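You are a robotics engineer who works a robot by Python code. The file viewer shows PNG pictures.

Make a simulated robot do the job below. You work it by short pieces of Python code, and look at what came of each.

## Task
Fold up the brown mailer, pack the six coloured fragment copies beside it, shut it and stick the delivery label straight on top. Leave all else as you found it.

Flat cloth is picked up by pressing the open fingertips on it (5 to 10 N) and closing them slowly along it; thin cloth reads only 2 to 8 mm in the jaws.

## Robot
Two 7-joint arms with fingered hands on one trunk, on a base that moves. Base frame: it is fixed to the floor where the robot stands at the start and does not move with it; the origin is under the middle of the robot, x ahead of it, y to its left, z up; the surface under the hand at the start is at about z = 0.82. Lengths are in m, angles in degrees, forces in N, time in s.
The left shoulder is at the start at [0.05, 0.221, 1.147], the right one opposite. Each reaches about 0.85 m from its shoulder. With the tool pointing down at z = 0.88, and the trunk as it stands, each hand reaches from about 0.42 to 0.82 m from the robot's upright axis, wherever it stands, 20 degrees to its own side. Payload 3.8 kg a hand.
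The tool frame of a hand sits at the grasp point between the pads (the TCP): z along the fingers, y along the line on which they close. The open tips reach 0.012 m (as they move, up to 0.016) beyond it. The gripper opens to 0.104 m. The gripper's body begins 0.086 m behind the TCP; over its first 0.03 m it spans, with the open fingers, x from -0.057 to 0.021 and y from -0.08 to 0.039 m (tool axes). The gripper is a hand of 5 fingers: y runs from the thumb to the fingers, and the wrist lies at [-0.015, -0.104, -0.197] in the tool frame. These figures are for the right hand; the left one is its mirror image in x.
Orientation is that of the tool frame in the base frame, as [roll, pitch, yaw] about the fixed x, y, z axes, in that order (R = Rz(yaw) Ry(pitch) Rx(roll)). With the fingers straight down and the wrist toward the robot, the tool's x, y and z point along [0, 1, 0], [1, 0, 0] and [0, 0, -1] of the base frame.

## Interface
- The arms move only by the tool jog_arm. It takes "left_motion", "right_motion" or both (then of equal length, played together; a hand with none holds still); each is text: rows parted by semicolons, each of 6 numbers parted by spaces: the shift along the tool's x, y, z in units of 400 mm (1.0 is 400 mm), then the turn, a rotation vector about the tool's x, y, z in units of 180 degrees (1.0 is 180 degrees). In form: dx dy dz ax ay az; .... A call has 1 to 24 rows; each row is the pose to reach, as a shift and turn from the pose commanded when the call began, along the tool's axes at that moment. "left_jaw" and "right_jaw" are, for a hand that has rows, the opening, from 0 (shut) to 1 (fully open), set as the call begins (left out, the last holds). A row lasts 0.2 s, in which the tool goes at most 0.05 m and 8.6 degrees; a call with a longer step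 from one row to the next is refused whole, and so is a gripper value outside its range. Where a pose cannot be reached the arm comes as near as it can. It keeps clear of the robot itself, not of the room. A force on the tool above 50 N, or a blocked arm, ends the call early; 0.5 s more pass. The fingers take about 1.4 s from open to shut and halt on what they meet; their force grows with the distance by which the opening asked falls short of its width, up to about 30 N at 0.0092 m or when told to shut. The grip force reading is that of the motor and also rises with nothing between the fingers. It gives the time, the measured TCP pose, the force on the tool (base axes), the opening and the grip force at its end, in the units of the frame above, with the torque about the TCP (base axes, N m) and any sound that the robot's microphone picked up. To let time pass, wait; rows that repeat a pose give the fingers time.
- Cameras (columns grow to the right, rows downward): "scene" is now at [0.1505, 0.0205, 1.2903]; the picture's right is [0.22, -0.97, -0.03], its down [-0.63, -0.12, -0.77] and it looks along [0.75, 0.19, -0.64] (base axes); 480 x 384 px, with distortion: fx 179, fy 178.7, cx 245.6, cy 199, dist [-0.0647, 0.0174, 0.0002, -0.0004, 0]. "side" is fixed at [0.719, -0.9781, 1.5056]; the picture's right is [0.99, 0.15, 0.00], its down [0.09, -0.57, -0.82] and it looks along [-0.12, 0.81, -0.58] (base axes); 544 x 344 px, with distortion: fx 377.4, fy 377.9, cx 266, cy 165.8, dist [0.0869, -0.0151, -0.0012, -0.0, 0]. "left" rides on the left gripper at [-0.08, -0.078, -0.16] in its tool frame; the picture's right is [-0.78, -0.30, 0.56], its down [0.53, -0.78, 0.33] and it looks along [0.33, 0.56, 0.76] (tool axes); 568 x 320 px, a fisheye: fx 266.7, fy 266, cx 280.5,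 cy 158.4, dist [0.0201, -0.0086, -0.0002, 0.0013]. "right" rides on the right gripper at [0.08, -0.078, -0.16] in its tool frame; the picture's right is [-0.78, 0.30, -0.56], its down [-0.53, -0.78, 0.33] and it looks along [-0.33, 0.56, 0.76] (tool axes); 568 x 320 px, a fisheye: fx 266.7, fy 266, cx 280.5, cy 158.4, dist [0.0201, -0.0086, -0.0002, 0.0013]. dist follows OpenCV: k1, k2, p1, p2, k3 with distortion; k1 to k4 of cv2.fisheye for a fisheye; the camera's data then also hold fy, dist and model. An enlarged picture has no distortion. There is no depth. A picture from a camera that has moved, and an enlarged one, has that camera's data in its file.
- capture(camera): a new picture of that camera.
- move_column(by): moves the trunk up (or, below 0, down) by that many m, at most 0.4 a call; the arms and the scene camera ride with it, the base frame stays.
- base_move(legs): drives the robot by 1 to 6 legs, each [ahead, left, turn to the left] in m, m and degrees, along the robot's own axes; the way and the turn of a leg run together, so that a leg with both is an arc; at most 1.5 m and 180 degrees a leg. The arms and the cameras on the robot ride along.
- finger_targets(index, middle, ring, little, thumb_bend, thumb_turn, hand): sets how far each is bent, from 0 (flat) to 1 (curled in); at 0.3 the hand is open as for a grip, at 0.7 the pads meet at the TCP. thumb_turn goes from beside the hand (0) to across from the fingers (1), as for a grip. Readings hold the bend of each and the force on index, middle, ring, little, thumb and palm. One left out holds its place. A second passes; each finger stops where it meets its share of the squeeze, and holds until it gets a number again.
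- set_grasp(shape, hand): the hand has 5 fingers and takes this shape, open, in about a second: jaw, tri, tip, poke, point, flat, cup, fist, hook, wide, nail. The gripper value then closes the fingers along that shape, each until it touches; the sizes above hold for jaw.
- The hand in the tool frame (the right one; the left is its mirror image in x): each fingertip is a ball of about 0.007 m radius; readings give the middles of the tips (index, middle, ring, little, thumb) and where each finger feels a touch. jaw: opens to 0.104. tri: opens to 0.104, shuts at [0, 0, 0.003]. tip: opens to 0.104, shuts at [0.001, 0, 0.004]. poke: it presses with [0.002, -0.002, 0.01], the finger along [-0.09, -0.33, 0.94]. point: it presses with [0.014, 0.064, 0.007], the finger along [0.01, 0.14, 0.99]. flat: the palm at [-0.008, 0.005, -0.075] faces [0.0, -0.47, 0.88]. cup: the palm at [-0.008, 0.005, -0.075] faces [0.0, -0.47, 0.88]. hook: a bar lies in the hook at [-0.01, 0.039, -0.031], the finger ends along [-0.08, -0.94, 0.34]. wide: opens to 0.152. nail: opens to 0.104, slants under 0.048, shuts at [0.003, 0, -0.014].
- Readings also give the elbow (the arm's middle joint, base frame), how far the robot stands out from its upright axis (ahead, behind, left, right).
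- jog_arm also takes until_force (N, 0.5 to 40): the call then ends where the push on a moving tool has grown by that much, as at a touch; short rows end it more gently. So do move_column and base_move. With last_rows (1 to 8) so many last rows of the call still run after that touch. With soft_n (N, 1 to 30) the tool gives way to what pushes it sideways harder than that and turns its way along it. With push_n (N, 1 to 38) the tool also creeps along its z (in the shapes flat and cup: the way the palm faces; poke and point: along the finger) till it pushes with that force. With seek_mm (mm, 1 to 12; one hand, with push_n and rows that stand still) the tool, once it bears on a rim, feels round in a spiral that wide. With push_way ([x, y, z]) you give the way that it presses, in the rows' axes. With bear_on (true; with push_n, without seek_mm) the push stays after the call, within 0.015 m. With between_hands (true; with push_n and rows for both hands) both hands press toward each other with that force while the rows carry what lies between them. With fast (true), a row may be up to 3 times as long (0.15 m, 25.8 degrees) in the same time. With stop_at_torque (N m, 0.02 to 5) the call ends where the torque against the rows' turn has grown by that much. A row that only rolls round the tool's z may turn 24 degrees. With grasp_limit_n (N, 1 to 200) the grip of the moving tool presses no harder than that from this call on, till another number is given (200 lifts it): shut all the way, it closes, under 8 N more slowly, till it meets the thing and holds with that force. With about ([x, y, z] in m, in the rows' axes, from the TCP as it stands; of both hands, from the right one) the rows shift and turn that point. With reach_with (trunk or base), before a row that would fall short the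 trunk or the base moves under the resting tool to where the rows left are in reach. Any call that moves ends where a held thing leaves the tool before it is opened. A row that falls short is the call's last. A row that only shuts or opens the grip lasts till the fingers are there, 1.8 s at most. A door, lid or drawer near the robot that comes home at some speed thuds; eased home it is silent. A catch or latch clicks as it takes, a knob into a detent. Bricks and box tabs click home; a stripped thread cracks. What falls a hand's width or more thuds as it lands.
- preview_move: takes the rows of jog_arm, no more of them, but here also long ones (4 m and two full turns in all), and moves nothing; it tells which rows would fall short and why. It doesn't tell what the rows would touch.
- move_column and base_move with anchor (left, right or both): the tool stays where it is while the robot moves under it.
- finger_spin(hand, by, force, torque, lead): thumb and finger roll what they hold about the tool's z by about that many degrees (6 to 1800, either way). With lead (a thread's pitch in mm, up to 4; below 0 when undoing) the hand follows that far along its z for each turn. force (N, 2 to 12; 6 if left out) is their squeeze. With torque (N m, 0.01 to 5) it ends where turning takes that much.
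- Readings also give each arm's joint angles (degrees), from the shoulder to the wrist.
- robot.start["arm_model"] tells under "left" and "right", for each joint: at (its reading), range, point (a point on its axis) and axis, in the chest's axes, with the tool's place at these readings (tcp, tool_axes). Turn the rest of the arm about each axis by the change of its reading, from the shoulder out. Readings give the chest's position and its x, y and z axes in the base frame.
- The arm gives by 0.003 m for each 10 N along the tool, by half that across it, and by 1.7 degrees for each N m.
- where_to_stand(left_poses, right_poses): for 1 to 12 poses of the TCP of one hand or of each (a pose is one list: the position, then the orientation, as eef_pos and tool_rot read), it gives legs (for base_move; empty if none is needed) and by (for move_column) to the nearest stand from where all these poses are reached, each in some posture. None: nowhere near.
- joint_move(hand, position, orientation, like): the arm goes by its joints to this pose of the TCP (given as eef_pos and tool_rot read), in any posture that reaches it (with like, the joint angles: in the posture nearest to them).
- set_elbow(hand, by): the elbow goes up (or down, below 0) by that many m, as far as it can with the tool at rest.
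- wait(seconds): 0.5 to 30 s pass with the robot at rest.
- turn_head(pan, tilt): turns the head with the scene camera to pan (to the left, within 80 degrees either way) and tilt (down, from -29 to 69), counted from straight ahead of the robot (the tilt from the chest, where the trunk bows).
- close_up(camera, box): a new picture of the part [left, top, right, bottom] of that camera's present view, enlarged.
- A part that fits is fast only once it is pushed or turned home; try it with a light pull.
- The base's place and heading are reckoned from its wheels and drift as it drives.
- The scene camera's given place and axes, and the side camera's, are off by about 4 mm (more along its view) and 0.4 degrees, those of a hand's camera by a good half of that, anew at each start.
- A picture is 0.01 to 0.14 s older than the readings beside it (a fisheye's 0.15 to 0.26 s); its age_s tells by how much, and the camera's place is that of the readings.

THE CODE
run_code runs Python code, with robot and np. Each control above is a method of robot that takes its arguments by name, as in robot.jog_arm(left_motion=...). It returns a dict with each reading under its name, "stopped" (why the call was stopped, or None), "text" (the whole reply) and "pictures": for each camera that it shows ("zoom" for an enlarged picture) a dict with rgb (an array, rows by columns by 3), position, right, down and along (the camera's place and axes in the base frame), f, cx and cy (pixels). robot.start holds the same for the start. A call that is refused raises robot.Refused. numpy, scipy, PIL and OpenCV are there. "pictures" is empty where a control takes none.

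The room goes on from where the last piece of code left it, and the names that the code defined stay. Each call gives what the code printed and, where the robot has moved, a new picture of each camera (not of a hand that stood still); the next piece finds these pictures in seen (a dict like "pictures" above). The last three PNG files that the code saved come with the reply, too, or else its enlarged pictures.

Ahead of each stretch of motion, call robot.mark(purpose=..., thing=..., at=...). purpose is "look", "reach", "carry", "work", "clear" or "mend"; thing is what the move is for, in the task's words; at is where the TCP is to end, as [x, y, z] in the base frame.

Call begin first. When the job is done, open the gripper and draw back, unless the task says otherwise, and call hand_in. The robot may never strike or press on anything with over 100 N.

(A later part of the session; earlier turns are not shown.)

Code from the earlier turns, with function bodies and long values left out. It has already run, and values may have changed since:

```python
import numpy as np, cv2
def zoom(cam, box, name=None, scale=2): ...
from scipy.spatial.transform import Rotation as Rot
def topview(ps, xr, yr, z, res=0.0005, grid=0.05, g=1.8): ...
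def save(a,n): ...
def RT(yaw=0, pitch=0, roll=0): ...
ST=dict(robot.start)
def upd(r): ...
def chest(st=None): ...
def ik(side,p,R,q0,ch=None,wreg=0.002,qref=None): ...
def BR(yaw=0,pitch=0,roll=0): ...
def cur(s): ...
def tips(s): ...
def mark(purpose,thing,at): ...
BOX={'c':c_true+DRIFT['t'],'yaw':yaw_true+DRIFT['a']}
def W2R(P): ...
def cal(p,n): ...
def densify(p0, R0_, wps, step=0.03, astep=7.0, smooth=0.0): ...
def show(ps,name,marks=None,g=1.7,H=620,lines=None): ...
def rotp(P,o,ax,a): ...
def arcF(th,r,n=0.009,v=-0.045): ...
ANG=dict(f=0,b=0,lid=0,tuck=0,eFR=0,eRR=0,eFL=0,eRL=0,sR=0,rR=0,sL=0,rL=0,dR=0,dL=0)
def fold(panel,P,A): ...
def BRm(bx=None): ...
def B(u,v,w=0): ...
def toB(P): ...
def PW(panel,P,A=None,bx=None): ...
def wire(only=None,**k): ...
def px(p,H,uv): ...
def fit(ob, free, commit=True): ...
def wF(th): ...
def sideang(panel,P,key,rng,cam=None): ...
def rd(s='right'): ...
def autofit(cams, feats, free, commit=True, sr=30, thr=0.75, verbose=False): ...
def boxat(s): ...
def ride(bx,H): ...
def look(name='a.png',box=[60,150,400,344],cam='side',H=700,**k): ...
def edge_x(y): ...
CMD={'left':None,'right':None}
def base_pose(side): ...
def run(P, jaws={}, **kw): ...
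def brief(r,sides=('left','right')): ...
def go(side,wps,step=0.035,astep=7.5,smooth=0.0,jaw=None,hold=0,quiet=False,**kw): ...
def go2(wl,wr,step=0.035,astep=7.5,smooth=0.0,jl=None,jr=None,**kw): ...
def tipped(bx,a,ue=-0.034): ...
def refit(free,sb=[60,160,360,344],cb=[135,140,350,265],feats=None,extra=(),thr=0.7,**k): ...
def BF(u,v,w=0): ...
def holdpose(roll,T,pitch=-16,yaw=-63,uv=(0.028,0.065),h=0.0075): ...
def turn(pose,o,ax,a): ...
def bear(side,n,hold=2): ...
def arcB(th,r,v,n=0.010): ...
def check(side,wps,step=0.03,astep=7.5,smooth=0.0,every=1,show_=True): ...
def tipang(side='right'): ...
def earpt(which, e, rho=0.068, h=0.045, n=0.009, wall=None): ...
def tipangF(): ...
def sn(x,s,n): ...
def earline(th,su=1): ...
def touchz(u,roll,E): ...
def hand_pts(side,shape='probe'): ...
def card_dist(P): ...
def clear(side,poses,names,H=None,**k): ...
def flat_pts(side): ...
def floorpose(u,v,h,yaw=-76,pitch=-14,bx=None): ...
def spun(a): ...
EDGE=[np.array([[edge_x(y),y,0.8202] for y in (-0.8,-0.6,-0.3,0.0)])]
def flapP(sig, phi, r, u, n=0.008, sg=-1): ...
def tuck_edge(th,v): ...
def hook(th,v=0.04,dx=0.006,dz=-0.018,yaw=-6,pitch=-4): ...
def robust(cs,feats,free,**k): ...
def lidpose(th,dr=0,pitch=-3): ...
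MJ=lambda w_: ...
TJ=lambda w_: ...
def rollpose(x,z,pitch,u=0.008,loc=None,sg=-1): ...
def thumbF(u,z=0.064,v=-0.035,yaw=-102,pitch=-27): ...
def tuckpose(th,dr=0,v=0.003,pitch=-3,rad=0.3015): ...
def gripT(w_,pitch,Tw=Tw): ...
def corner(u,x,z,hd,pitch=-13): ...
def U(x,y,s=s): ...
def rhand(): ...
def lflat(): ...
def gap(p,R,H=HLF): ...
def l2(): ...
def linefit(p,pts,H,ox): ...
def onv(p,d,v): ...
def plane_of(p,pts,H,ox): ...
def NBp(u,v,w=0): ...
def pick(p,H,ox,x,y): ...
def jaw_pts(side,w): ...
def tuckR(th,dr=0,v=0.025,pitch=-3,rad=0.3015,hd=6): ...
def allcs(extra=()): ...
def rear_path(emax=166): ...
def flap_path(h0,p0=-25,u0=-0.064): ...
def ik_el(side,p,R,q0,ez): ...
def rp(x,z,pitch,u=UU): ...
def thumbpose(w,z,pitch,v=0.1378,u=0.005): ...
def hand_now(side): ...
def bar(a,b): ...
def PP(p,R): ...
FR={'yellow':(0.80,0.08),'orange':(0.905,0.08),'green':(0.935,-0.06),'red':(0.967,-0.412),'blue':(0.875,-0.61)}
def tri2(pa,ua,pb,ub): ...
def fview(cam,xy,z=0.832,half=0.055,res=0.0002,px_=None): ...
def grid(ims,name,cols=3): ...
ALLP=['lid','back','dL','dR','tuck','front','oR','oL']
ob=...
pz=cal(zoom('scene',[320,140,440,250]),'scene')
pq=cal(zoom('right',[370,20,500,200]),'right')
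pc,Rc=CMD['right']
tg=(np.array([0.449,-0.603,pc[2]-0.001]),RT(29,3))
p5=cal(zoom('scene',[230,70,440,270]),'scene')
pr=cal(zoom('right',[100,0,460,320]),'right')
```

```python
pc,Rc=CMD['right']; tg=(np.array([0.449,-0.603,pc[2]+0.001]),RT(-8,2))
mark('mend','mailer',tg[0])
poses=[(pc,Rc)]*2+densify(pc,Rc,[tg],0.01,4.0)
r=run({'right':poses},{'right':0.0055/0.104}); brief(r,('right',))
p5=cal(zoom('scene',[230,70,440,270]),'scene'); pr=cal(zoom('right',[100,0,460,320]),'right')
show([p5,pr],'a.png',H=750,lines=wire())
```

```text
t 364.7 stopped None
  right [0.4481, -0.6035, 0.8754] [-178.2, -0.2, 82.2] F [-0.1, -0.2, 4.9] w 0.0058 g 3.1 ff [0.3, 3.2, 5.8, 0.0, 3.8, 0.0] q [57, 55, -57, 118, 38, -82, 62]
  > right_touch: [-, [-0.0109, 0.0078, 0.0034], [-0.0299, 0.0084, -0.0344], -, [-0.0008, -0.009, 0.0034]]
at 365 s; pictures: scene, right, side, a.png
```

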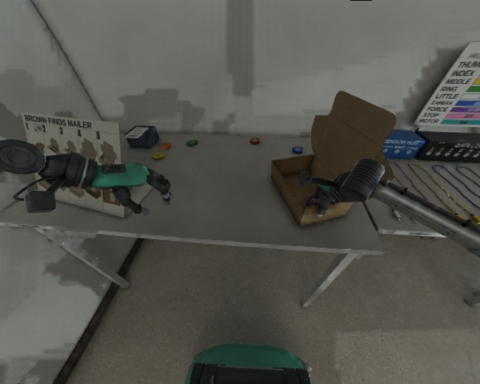

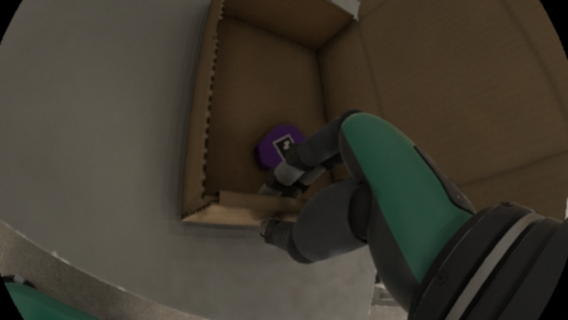

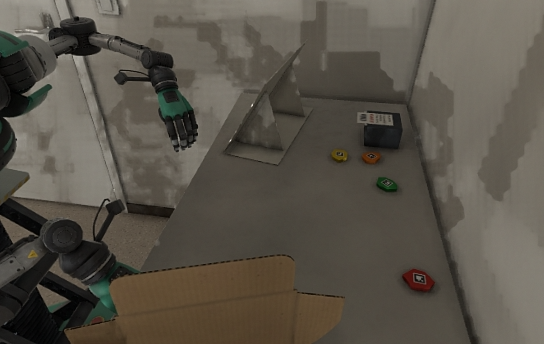

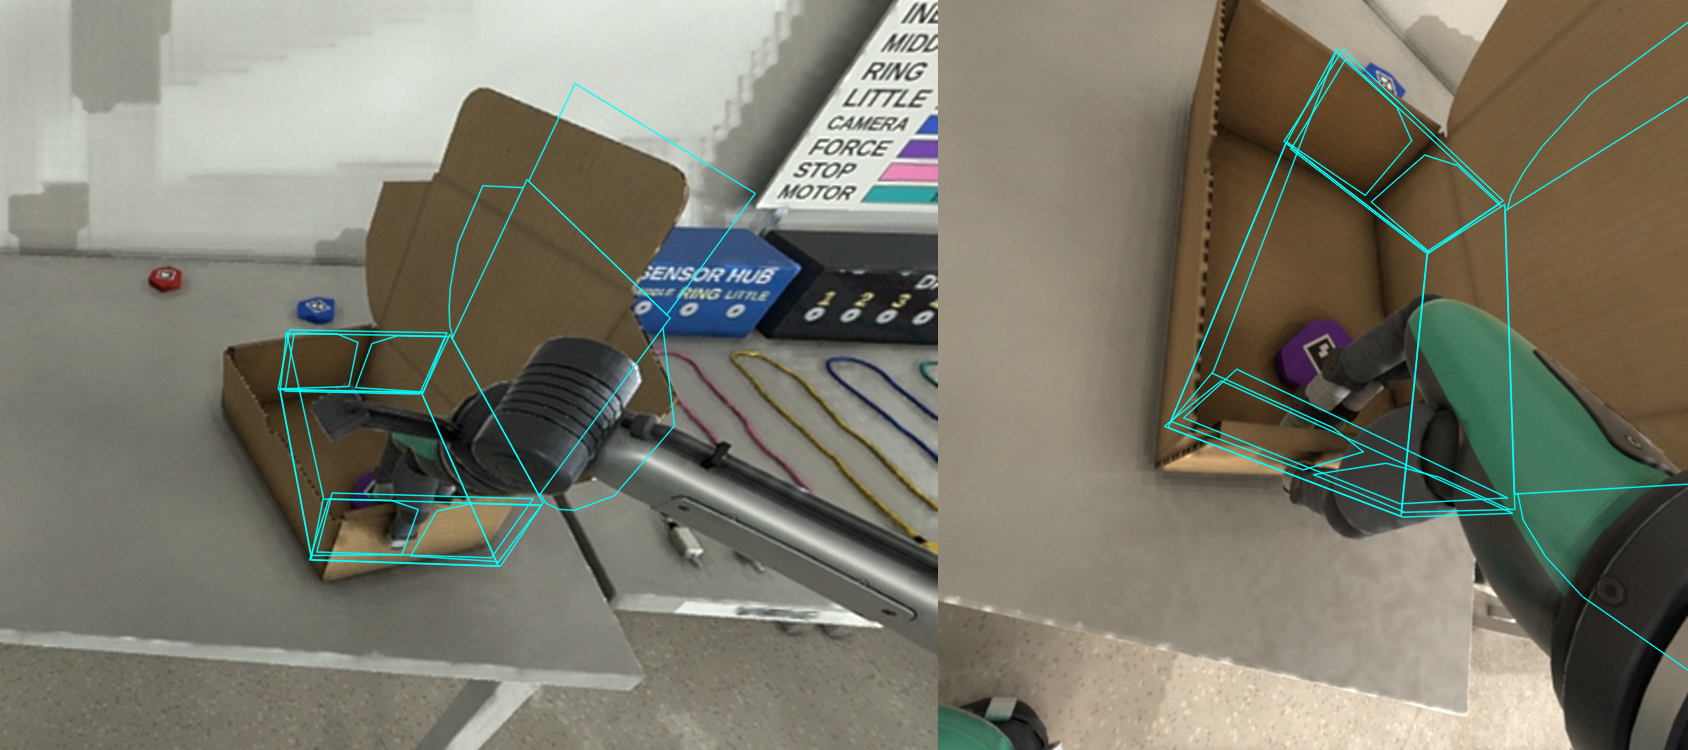

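```python
pc,Rc=CMD['right']; tg=(np.array([0.449,-0.607,pc[2]+0.0025]),RT(-25,2))
mark('carry','mailer',tg[0])
r=go('right',[tg],astep=3.5,step=0.01)
p5=cal(zoom('scene',[230,70,440,270]),'scene'); pr=cal(zoom('right',[100,0,460,320]),'right')
show([p5,pr],'a.png',H=750,lines=wire())
```

```text
t 366.2 stopped None
  right [0.4477, -0.6086, 0.8759] [-177.7, -0.2, 64.9] F [-0.6, -0.1, 0.0] w 0.0049 g 3.9 ff [1.2, 3.7, 2.4, 0.0, 6.1, 0.0] q [59, 50, -58, 116, 34, -94, 78]
  > right_touch: [[0.0065, -0.0018, 0.0032], [-0.0094, 0.0059, 0.0038], [-0.0306, 0.0038, -0.0396], -, [-0.001, -0.0086, 0.0036]]
   err mm [-1.3 -1.6  0.2] rows 5
at 366 s; pictures: scene, right, side, a.png
```

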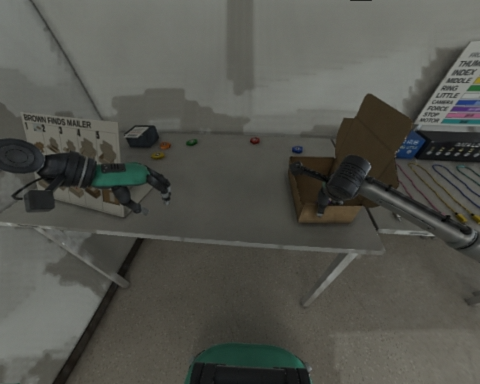

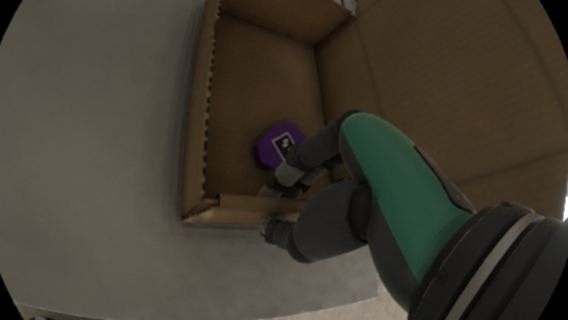

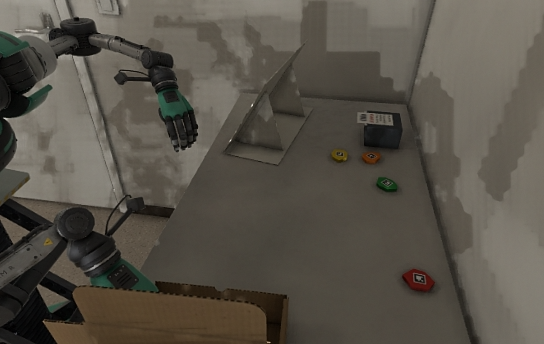

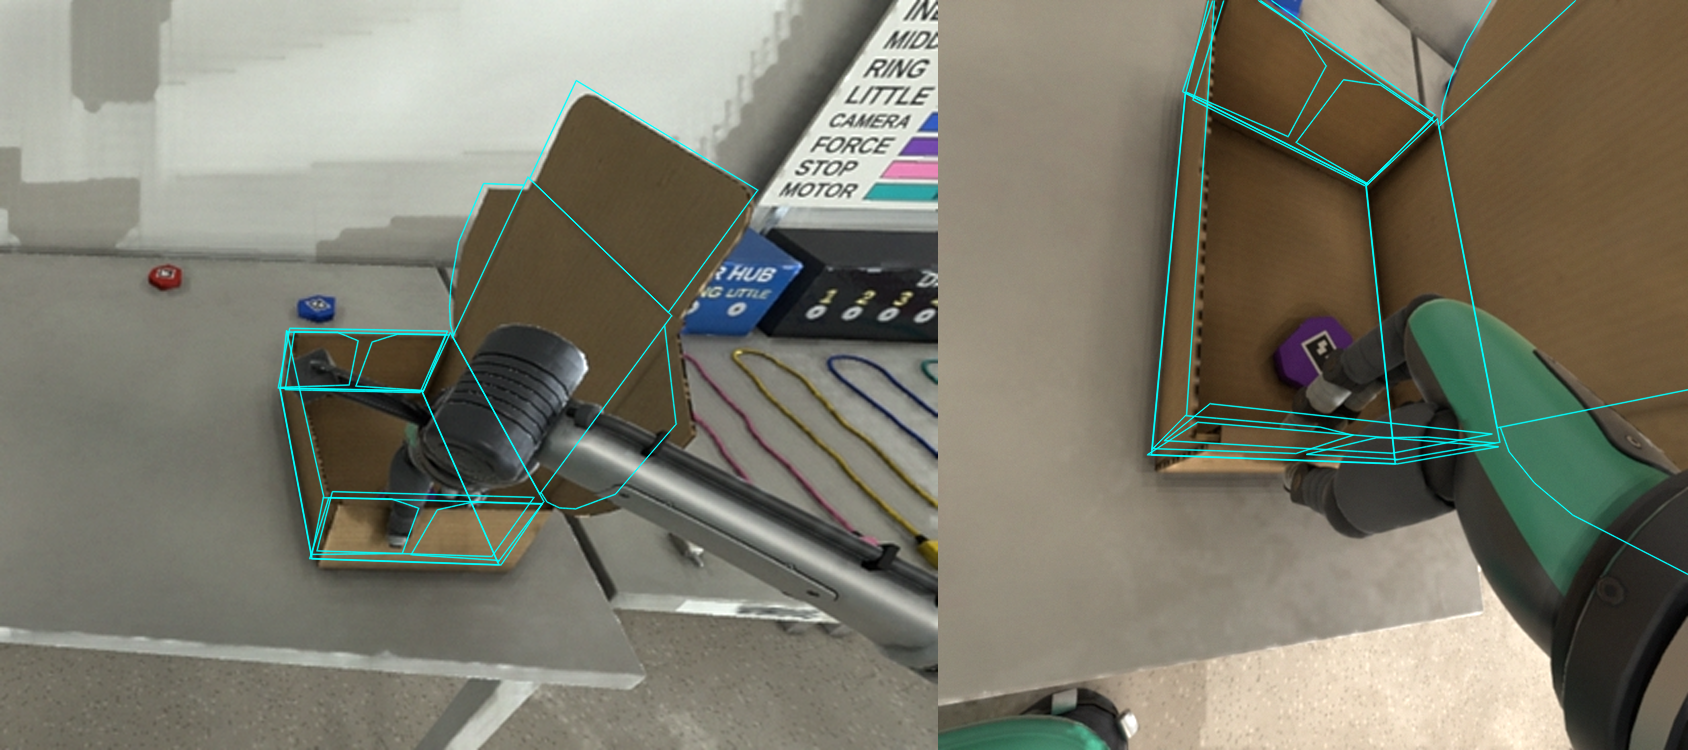

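```python
ob=[(p5,pick(p5,750,0,319,569),'base',(-0.085,-0.130,-0.002)),(p5,pick(p5,750,0,510,572),'base',(0.085,-0.130,-0.002)),(p5,pick(p5,750,0,488,188),'dL',(0.3003,0.1904)),(pr,pick(pr,750,938,1157,470),'base',(-0.085,-0.130,-0.002)),(pr,pick(pr,750,938,1368,190),'base',(0.083,0.121,0))]
fit(ob,['x','y','yaw','b'])
FR.update(yellow=(0.808,0.058),orange=(0.907,0.060),green=(0.940,-0.076),red=(0.968,-0.408))
cp0,cR0=chest(); bx,by,bh=ST['robot x, y, heading']
def vchest(x,y,psi,dz=0):
    Rz=Rot.from_euler('z',psi-bh,degrees=True).as_matrix(); return np.array([x,y,dz])+Rz@(cp0-[bx,by,0]),Rz@cR0
def test_stand(st,poses,side='right',q0=None):
    ch=vchest(*st); q=np.array(ST[side+'_joint angles'] if q0 is None else q0,float)
    for nm,(p,R) in poses:
        q,e,er,pp=ik(side,p,R,q,ch=ch); print('  %-8s err %.4f'%(nm,e),np.round(q).astype(int).tolist(),'elbow',np.round(pp[3],2),'wrist',np.round(pp[5],2))
heads=dict(blue=-30,red=-10,green=15,orange=30,yellow=35)
seq=[('hover',(np.array([0.62,-0.50,0.97]),RT(-25,0)))]
for k,h in heads.items(): seq+=[(k,(np.r_[FR[k],0.831],RT(h,0))),('box',(B(-0.01,0.02,0.012),RT(-15,0)))]
for st in ((0.136,-0.14,40),(0.14,-0.135,50)):
    print(st); test_stand(st,seq)
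grid([fview('scene',FR['blue'],z=0.831),fview('right',FR['blue'],z=0.831)],'a.png',2)
```

```text
fit {'c': array([ 0.5689, -0.6366,  0.8222]), 'yaw': -88.76, 'pitch': 0.0, 'roll': 0.0} {'b': 85.6} res [1.3 2.  3.3 2.  3.4]
(0.136, -0.14, 40)
  hover    err 0.0357 [124, 145, -90, 132, 56, -95, 43] elbow [ 0.29 -0.55  1.05] wrist [ 0.57 -0.45  1.19]
  blue     err 0.0000 [142, 113, -131, 64, 55, -52, 36] elbow [ 0.45 -0.53  1.07] wrist [ 0.78 -0.57  1.03]
  box      err 0.0001 [53, 145, -115, 113, 99, 4, 19] elbow [ 0.31 -0.53  1.3 ] wrist [ 0.48 -0.61  1.03]
  red      err 0.0000 [84, 81, -97, 57, 77, -39, 38] elbow [ 0.55 -0.45  1.13] wrist [ 0.86 -0.4   1.03]
  box      err 0.0000 [52, 145, -115, 113, 99, 5, 20] elbow [ 0.31 -0.53  1.3 ] wrist [ 0.48 -0.61  1.03]
  green    err 0.0000 [92, 54, -103, 61, 69, -43, 47] elbow [ 0.61 -0.33  1.12] wrist [ 0.84 -0.12  1.03]
  box      err 0.0000 [51, 144, -115, 113, 98, 6, 21] elbow [ 0.32 -0.53  1.3 ] wrist [ 0.48 -0.61  1.03]
  orange   err 0.0001 [90, 37, -99, 49, 75, -42, 32] elbow [ 0.6  -0.24  1.11] wrist [ 0.82 -0.01  1.03]
  box      err 0.0000 [52, 145, -115, 113, 99, 5, 20] elbow [ 0.31 -0.53  1.3 ] wrist [ 0.48 -0.61  1.03]
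  yellow   err 0.0000 [91, 50, -101, 82, 58, -47, 53] elbow [ 0.61 -0.31  1.12] wrist [ 0.73 -0.01  1.03]
  box      err 0.0000 [51, 144, -115, 113, 98, 6, 22] elbow [ 0.32 -0.53  1.3 ] wrist [ 0.48 -0.61  1.03]
(0.14, -0.135, 50)
  hover    err 0.0845 [145, 145, -80, 119, 46, -113, 22] elbow [ 0.39 -0.48  0.99] wrist [ 0.62 -0.48  1.23]
  blue     err 0.0000 [158, 132, -106, 63, 34, -64, 14] elbow [ 0.47 -0.46  0.99] wrist [ 0.78 -0.57  1.03]
  box      err 0.0358 [56, 145, -123, 105, 162, -1, -40] elbow [ 0.37 -0.5   1.29] wrist [ 0.54 -0.6   1.02]
  red      err 0.0000 [-28, 116, -39, 64, 162, -12, 2] elbow [ 0.6  -0.35  1.22] wrist [ 0.86 -0.4   1.03]
  box      err 0.0000 [-38, 115, -98, 107, 119, 71, 56] elbow [ 0.6  -0.37  1.22] wrist [ 0.48 -0.61  1.03]
  green    err 0.0000 [-48, 142, -11, 75, 129, -7, 42] elbow [ 0.61 -0.2   1.25] wrist [ 0.84 -0.12  1.03]
  box      err 0.0000 [-64, 115, -82, 107, 126, 79, 61] elbow [ 0.61 -0.35  1.17] wrist [ 0.48 -0.61  1.03]
  orange   err 0.0000 [-57, 145, 9, 67, 120, -14, 38] elbow [ 0.62 -0.17  1.22] wrist [ 0.82 -0.01  1.03]
  box      err 0.0000 [-64, 115, -81, 107, 126, 79, 61] elbow [ 0.61 -0.35  1.17] wrist [ 0.48 -0.61  1.03]
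  yellow   err 0.0000 [-44, 145, 4, 94, 60, -15, 97] elbow [ 0.6  -0.19  1.27] wrist [ 0.73 -0.01  1.03]
  box      err 0.0291 [52, 145, -126, 111, -47, -11, 170] elbow [ 0.38 -0.49  1.3 ] wrist [ 0.51 -0.58  1.01]
at 366 s; pictures: a.png
```

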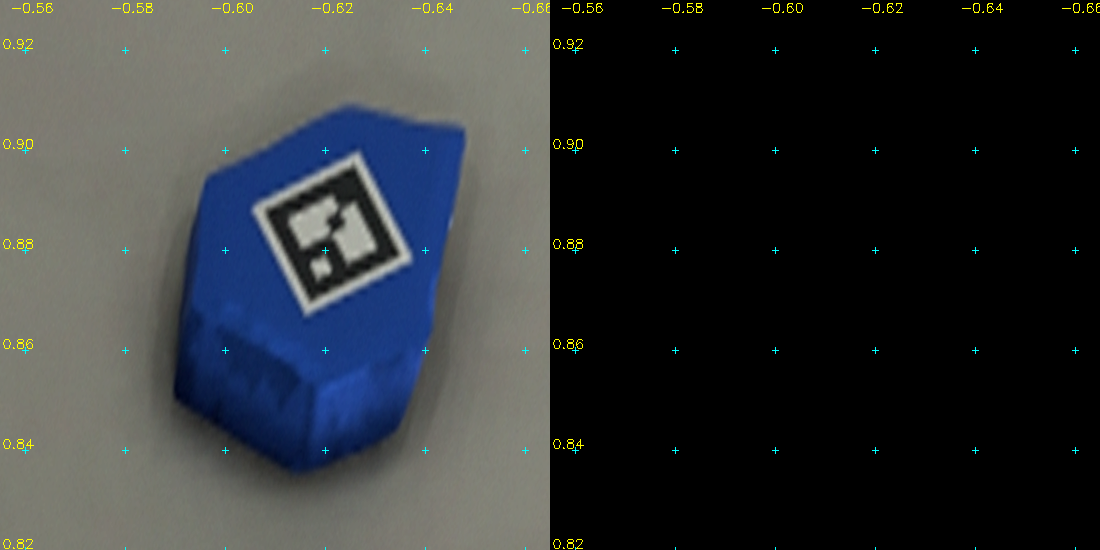

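```python
FR['blue']=(0.882,-0.620)
seq=[('hover',(np.array([0.66,-0.51,0.96]),RT(-25,0)))]
for k,h in heads.items(): seq+=[(k,(np.r_[FR[k],0.831],RT(h,0))),('box',(B(-0.02,0.03,0.012),RT(-45,0))),('over',(B(-0.02,0.03,0.125),RT(-45,0)))]
for st in ((0.142,-0.12,24),(0.14,-0.13,30)):
    print(st,np.round(vchest(*st)[0]+vchest(*st)[1]@[0.04,-0.221,0],3)); test_stand(st,seq[:4]+seq[4::3],q0=[75,45,-70,90,60,-70,40])
```

```text
(0.142, -0.12, 24) [ 0.277 -0.304  1.148]
  hover    err 0.0000 [85, 125, -81, 127, 64, -63, 60] elbow [ 0.25 -0.59  1.18] wrist [ 0.56 -0.48  1.16]
  blue     err 0.0000 [75, 76, -84, 48, 75, -42, 37] elbow [ 0.47 -0.52  1.11] wrist [ 0.78 -0.58  1.03]
  box      err 0.0000 [81, 130, -104, 120, 43, -49, 84] elbow [ 0.23 -0.59  1.19] wrist [ 0.51 -0.55  1.03]
  over     err 0.0000 [81, 138, -85, 124, 62, -60, 68] elbow [ 0.19 -0.58  1.21] wrist [ 0.51 -0.55  1.14]
  red      err 0.0001 [81, 53, -82, 38, 72, -44, 26] elbow [ 0.54 -0.42  1.09] wrist [ 0.86 -0.4   1.03]
  green    err 0.0000 [85, 24, -86, 36, 67, -46, 29] elbow [ 0.56 -0.28  1.09] wrist [ 0.84 -0.12  1.03]
  orange   err 0.0090 [86, 1, -81, 11, 75, -42, 6] elbow [ 0.53 -0.17  1.09] wrist [ 0.81 -0.01  1.03]
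  yellow   err 0.0000 [82, 27, -85, 66, 56, -51, 38] elbow [ 0.56 -0.29  1.08] wrist [ 0.73 -0.01  1.03]
(0.14, -0.13, 30) [ 0.294 -0.299  1.148]
  hover    err 0.0000 [87, 135, -84, 129, 64, -62, 59] elbow [ 0.25 -0.59  1.19] wrist [ 0.56 -0.48  1.16]
  blue     err 0.0000 [76, 87, -91, 55, 78, -39, 40] elbow [ 0.48 -0.53  1.13] wrist [ 0.78 -0.58  1.03]
  box      err 0.0000 [84, 139, -108, 121, 42, -48, 82] elbow [ 0.23 -0.58  1.19] wrist [ 0.51 -0.55  1.03]
  over     err 0.0071 [95, 145, -90, 125, 59, -68, 61] elbow [ 0.2  -0.58  1.16] wrist [ 0.52 -0.55  1.15]
  red      err 0.0000 [82, 65, -88, 48, 74, -43, 33] elbow [ 0.55 -0.44  1.11] wrist [ 0.86 -0.4   1.03]
  green    err 0.0000 [86, 37, -91, 48, 67, -46, 37] elbow [ 0.58 -0.31  1.1 ] wrist [ 0.84 -0.12  1.03]
  orange   err 0.0000 [86, 14, -86, 25, 74, -44, 16] elbow [ 0.56 -0.19  1.09] wrist [ 0.82 -0.01  1.03]
  yellow   err 0.0000 [84, 35, -89, 72, 56, -51, 43] elbow [ 0.58 -0.3   1.09] wrist [ 0.73 -0.01  1.03]
at 366 s; pictures: none, as the robot has not moved
```

```python
p_,R_=cur('right'); hov=(np.array([0.66,-0.51,0.965]),RT(-25,0))
poses=[(p_,R_)]*3+densify(p_,R_,[(p_+[0,0,0.075],R_,0.03),hov],0.045,8,0.7)
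mark('clear','mailer',hov[0])
r=run({'right':poses},{'right':0.04/0.104}); brief(r,('right',))
pa=cal(zoom('scene',[230,70,440,270]),'scene')
mark('reach','blue fragment',hov[0])
r=upd(robot.base_move(legs=[[0.199,0.263,26.6]],anchor='right')); brief(r); print(ST['robot x, y, heading'],ST['stands out'],ST['right_elbow'],ST['chest position'])
CMD['right']=None; CMD['left']=None
show([pa],'a.png',H=600,lines=wire())
```

```text
t 370.2 stopped None
  right [0.6624, -0.5107, 0.9632] [-179.6, 0.0, 65.0] F [0.1, 0.6, 0.4] w 0.0397 g 0.2 ff [0.0, 0.0, 0.1, 0.0, 0.0, 0.0] q [87, 6, -60, 44, 30, -82, 57]
t 377.4 stopped None
  left [0.3399, 0.2904, 0.9702] [169.8, 0.2, 61.8] F [0.5, 0.5, 0.4] w 0.0382 g 0.0 ff [0.1, 0.1, 0.0, 0.0, 0.0, 0.1] q [108, 92, -100, 124, 112, -48, -31]
  right [0.6645, -0.5154, 0.9622] [180.0, -0.1, 65.1] F [0.3, 0.5, 0.0] w 0.0397 g 0.1 ff [0.0, 0.0, 0.0, 0.1, 0.0, 0.0] q [55, 121, -62, 111, 73, -51, 61]
[0.0669, -0.1158, 26.9] [0.495, 0.323, 0.579, 0.686] [0.2524, -0.5669, 1.2439] [0.0762, -0.1132, 1.1532]
at 377 s; pictures: scene, right, left, side, a.png
```

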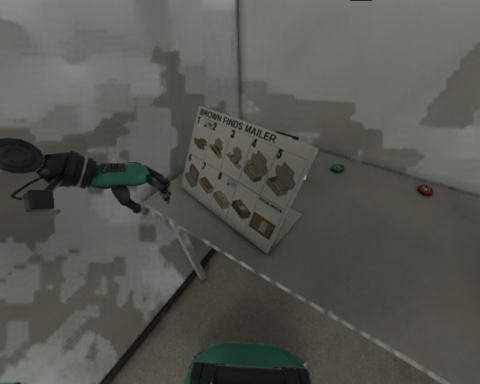

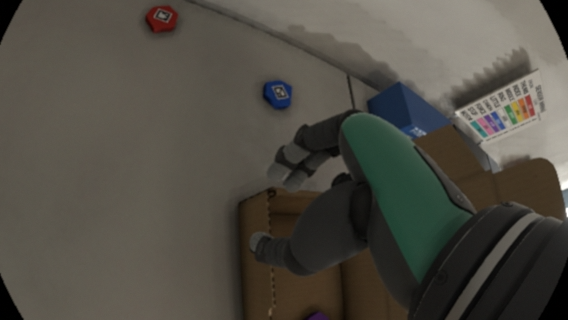

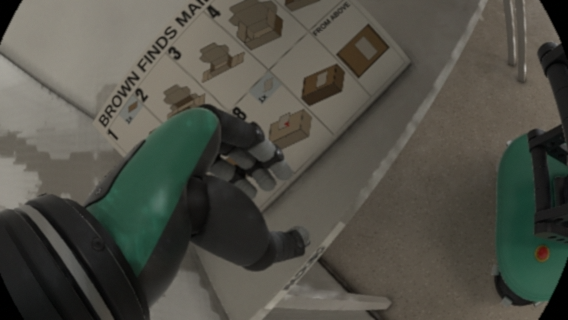

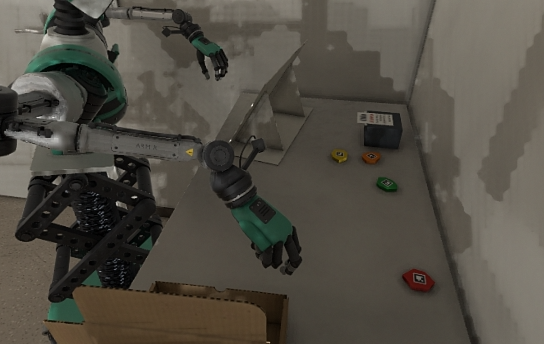

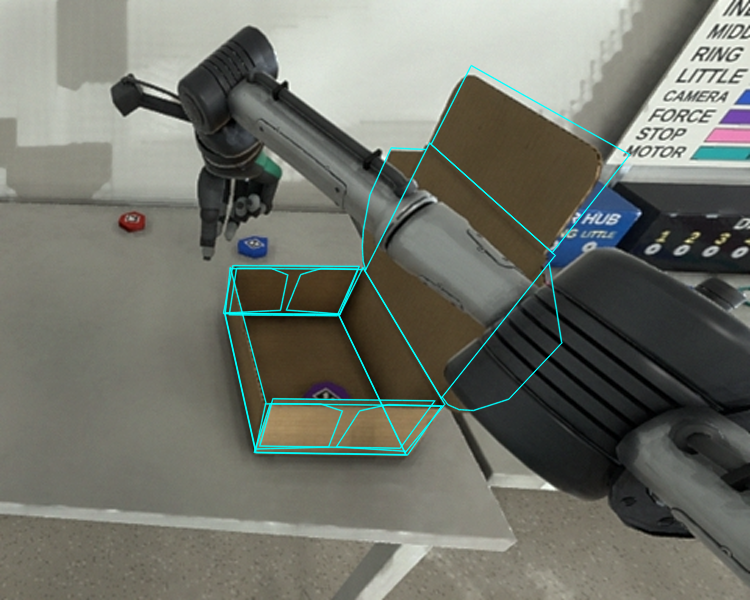

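```python
bx,by,bh=ST['robot x, y, heading']; Rb=Rot.from_euler('z',bh,degrees=True)
def RB(a,l,z): return np.array([bx,by,0])+Rb.apply([a,l,z])
p6=cal(zoom('side',[0,100,220,344]),'side')
L=[np.array([RB(0.145,0.135,0.89),RB(0.145,-0.135,0.89),RB(-0.145,-0.135,0.89)]),np.array([RB(0.13,0.135,0.728),RB(0.13,-0.135,0.728)])]+EDGE
show([p6],'a.png',H=900,g=2.2,lines=L)
```

```text
at 377 s; pictures: a.png
```

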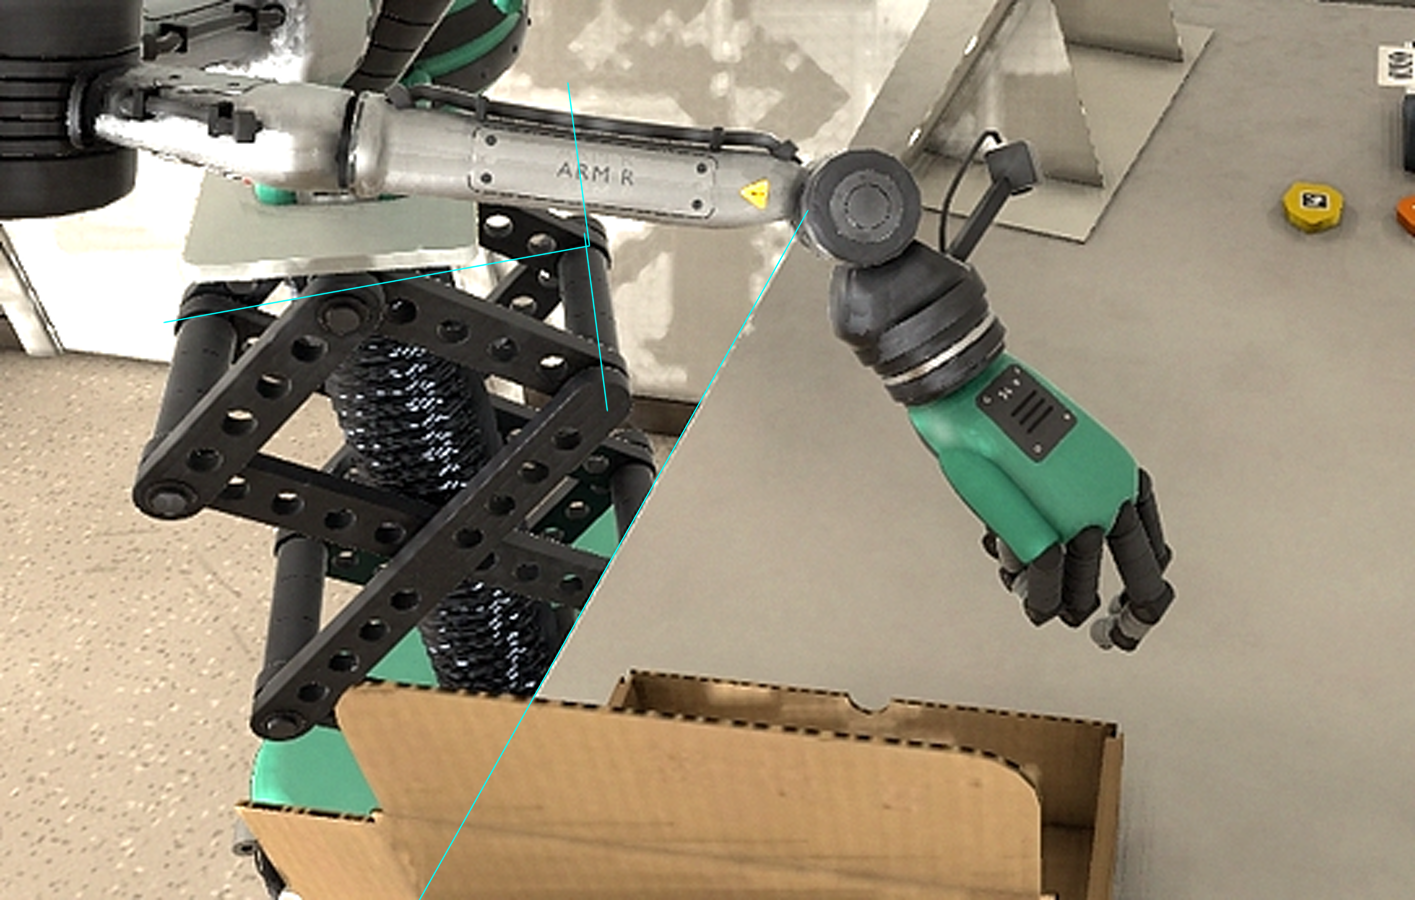

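```python
d=Rb.inv().apply([0.156-bx,-0.102-by,0])
mark('reach','blue fragment',cur('right')[0]+[0.156-bx,-0.102-by,0])
r=upd(robot.base_move(legs=[[float(d[0]),float(d[1]),0.0]])); brief(r); print(ST['robot x, y, heading'],ST['right_elbow'])
r=upd(robot.turn_head(pan=-42,tilt=38)); CMD['right']=None; CMD['left']=None
grid([fview('right',FR['blue'],z=0.831),fview('scene',FR['blue'],z=0.831),fview('right',FR['red'],z=0.830),fview('scene',FR['red'],z=0.830),fview('side',FR['red'],z=0.830)],'a.png',3)
pa=cal(zoom('scene',[280,130,480,340]),'scene'); show([pa],'b.png',H=600,lines=wire()+EDGE)
```

```text
t 379.2 stopped None
  left [0.4326, 0.3048, 0.97] [169.9, 0.3, 61.7] F [-0.7, -0.1, 0.1] w 0.0382 g 0.2 ff [0.1, 0.1, 0.1, 0.0, 0.0, 0.0] q [108, 92, -100, 124, 112, -48, -31]
  right [0.7562, -0.5003, 0.9612] [-180.0, 0.0, 65.0] F [0.4, 0.2, 0.2] w 0.0397 g 0.0 ff [0.0, 0.1, 0.1, 0.1, 0.0, 0.0] q [55, 121, -62, 111, 73, -51, 61]
[0.1599, -0.1049, 26.6] [0.3476, -0.5516, 1.2468]
at 381 s; pictures: scene, right, left, side, a.png, b.png
```

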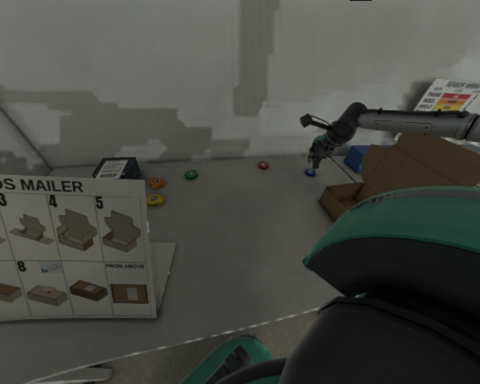

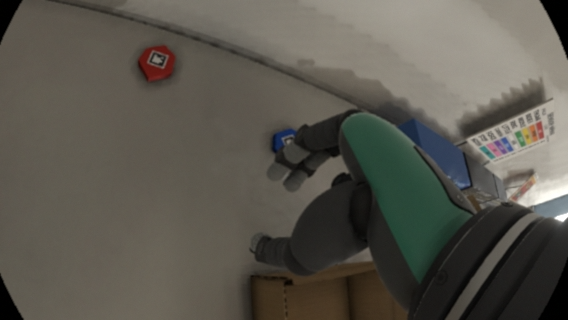

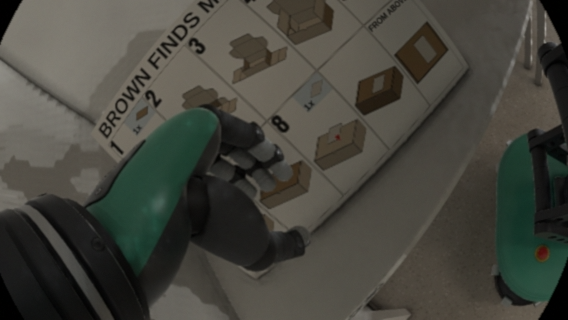

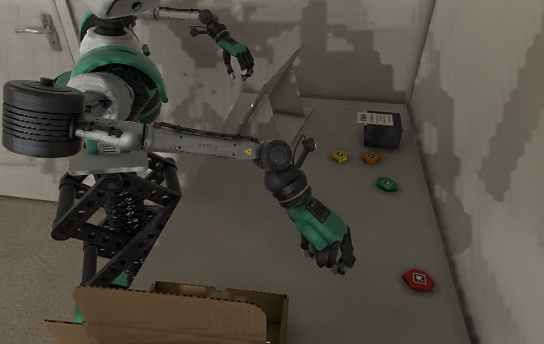

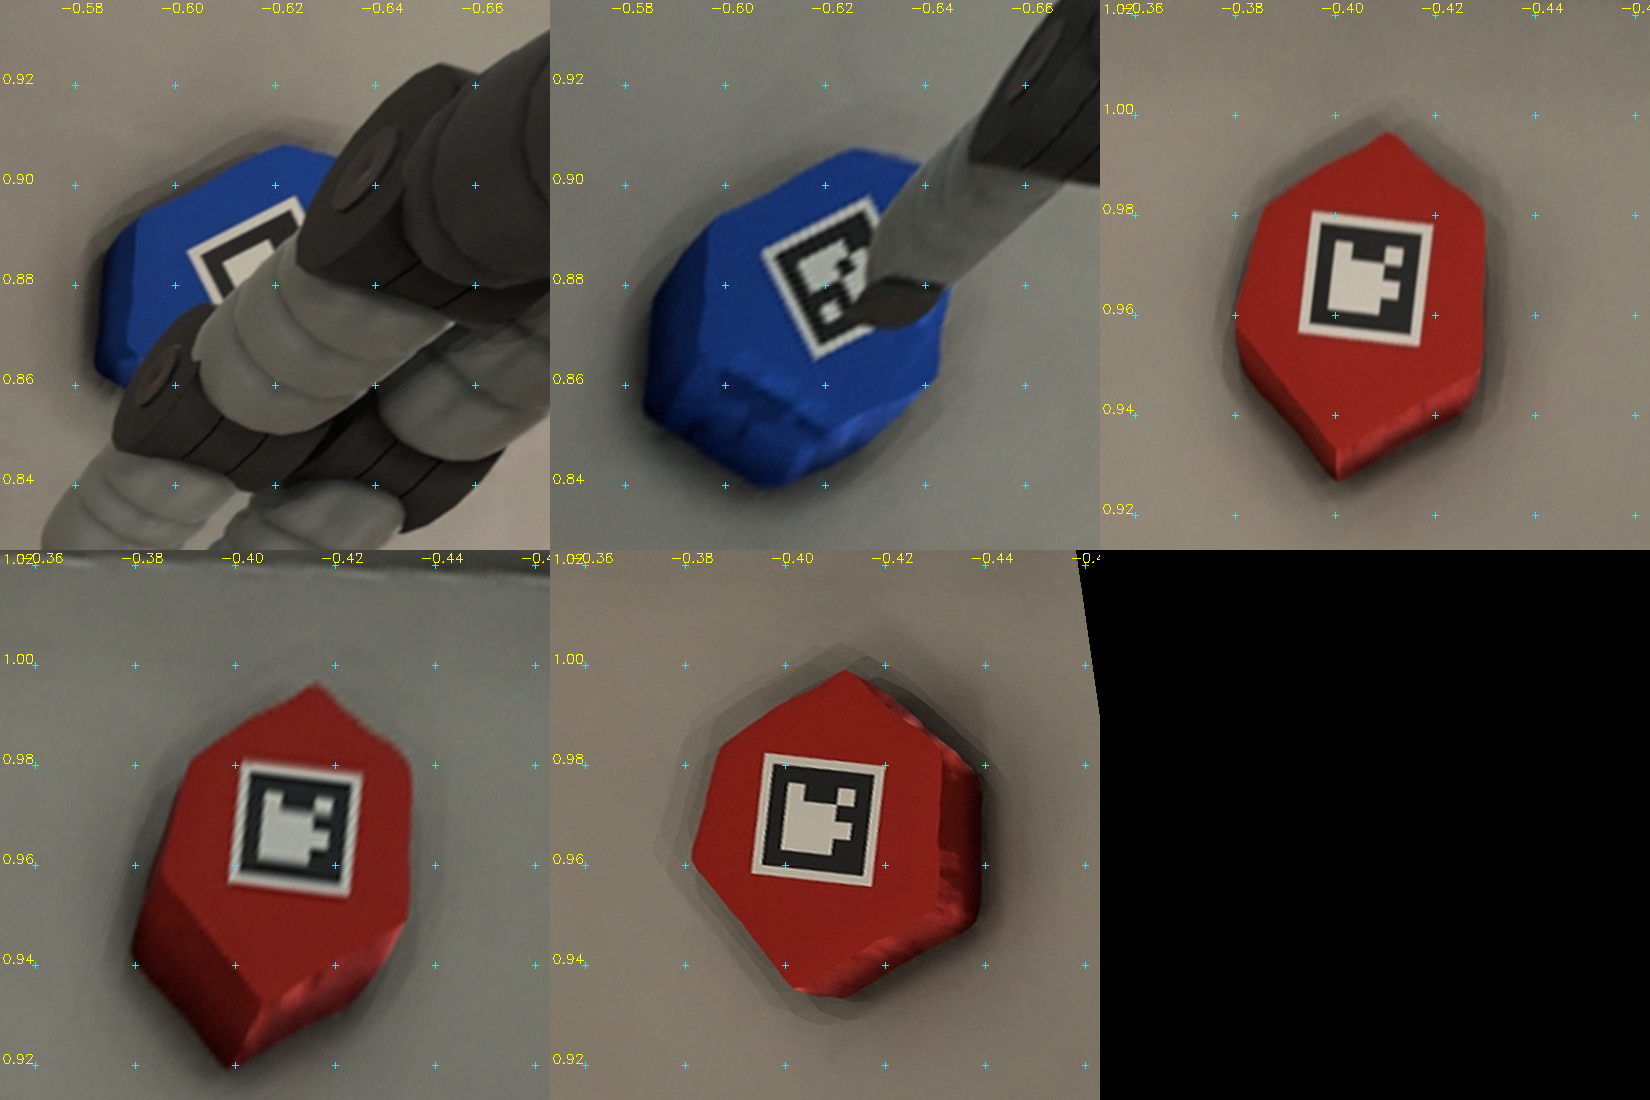

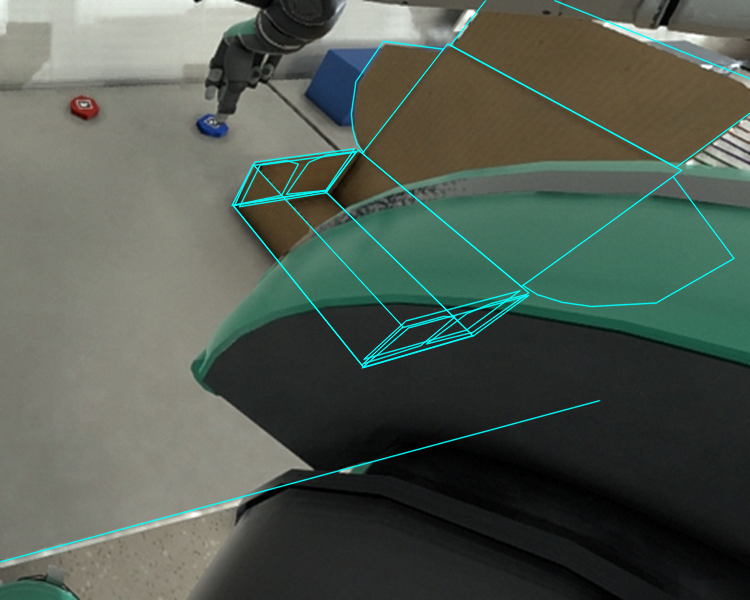

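```python
grid([fview(c,FR[k],z=0.831) for c in('side','scene') for k in('green','orange','yellow')],'a.png',3)
pr=cal(zoom('right',[150,0,400,130]),'right'); tv=topview(pr,(0.93,1.10),(-0.66,-0.36),0.8202,res=0.0004,grid=0.02); save(tv,'b.png')
def tri_pts(w): return np.vstack([jaw_pts('right',w)[[0,1,4,5,8,9,10,11,12,13,14,15]],[(-0.03,0.02,-0.04,.01),(-0.046,0.012,-0.05,.01),(-0.01,w/4+0.03,-0.035,.01)]])
G=dict(blue=((0.8815,-0.615),-82,0.047),red=((0.968,-0.405),-46,0.051))
def gpose(k,z=0.8313): (x,y),h,w=G[k]; return (np.array([x,y,z]),RT(h,0))
def above(q,dz,back=0): return (q[0]+[0,0,dz]-back*q[1][:,1],q[1])
g=gpose('blue'); wa=[above(g,0.075,0.01),(*above(g,0.025),0.035),(*g,0.013)]
dst=(B(0.016,0.047,0.0125),BR(38,0)); wc=[(*above(g,0.02),0.012),(g[0]+[-0.03,0,0.09],g[1]),(B(-0.005,0.14,0.128),BR(22,0)),above(dst,0.11),above(dst,0.03),(*dst,0.012)]
clear('right',densify(*cur('right'),wa+wc,0.045,8,0.7),ALLP,H=tri_pts(0.06))
o=check('right',wa+wc,step=0.045); print(np.round([x[3][3] for x in o[::3]],2).tolist())
```

```text
tip [-0.101  0.239  0.128] box 0.076(2) card 0.406(11) table 0.122(1)
  tip [-0.082  0.254  0.121] box 0.080(2) card 0.430(11) table 0.115(1)
  tip [-0.063  0.267  0.113] box 0.090(2) card 0.440(10) table 0.107(1)
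  tip [-0.045  0.281  0.105] box 0.104(2) card 0.452(10) table 0.099(1)
  tip [-0.027  0.294  0.098] box 0.118(7) card 0.467(10) table 0.092(1)
  tip [-0.01   0.307  0.09 ] box 0.114(7) card 0.486(10) table 0.084(1)
  tip [0.006 0.317 0.08 ] box 0.113(7) card 0.506(10) table 0.074(1)
  tip [0.016 0.323 0.056] box 0.111(7) card 0.517(10) table 0.050(0)
  tip [0.021 0.323 0.029] box 0.114(7) card 0.522(10) table 0.023(0)
  tip [0.021 0.323 0.014] box 0.118(7) card 0.523(10) table 0.008(0)
  tip [0.021 0.323 0.011] box 0.119(7) card 0.523(10) table 0.005(0)
  tip [0.021 0.322 0.022] box 0.115(7) card 0.522(10) table 0.016(0)
  tip [0.021 0.313 0.049] box 0.102(7) card 0.517(10) table 0.043(0)
  tip [0.021 0.292 0.085] box 0.090(7) card 0.509(10) table 0.079(0)
  tip [0.022 0.259 0.103] box 0.074(14) card 0.498(10) table 0.097(0)
  tip [0.024 0.219 0.111] box 0.051(14) card 0.489(10) table 0.105(0)
  tip [0.027 0.178 0.12 ] box 0.038(2) card 0.486(10) table 0.114(0)
  tip [0.031 0.139 0.122] box 0.035(1) card 0.493(10) table 0.116(0)
  tip [0.037 0.1   0.12 ] box 0.033(14) card 0.506(11) table 0.114(0)
  tip [0.041 0.077 0.1  ] box 0.028(14) card 0.505(11) table 0.094(0)
  tip [0.041 0.075 0.06 ] box 0.024(14) card 0.506(11) table 0.054(0)
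  tip [0.041 0.075 0.033] box 0.022(14) card 0.508(11) table 0.027(0)
  tip [0.041 0.075 0.02 ] box 0.021(14) card 0.510(11) table 0.014(0)
  tip [0.041 0.075 0.008] box 0.020(14) card 0.511(11) table 0.002(0)
right 25 rows; max err 0.0 0.0 qmin [  51.   64. -102.   34.   38.  -87.   68.] qmax [ 72. 140. -49. 115.  70. -41.  91.]
  preview: every row is in reach | right fingertips at the last pose, as now bent (base frame): [[0.641, -0.667, 0.831], [0.628, -0.678, 0.831], [0.594, -0.661, 0.89], [0.584, -0.668, 0.896], [0.6, -0.629, 0.832]]
[[0.36, -0.55, 1.23], [0.42, -0.54, 1.18], [0.5, -0.49, 1.11], [0.53, -0.45, 1.09], [0.53, -0.45, 1.09], [0.44, -0.53, 1.16], [0.3, -0.56, 1.24], [0.25, -0.55, 1.24], [0.27, -0.56, 1.22]]
at 381 s; pictures: scene, side, a.png, b.png
```

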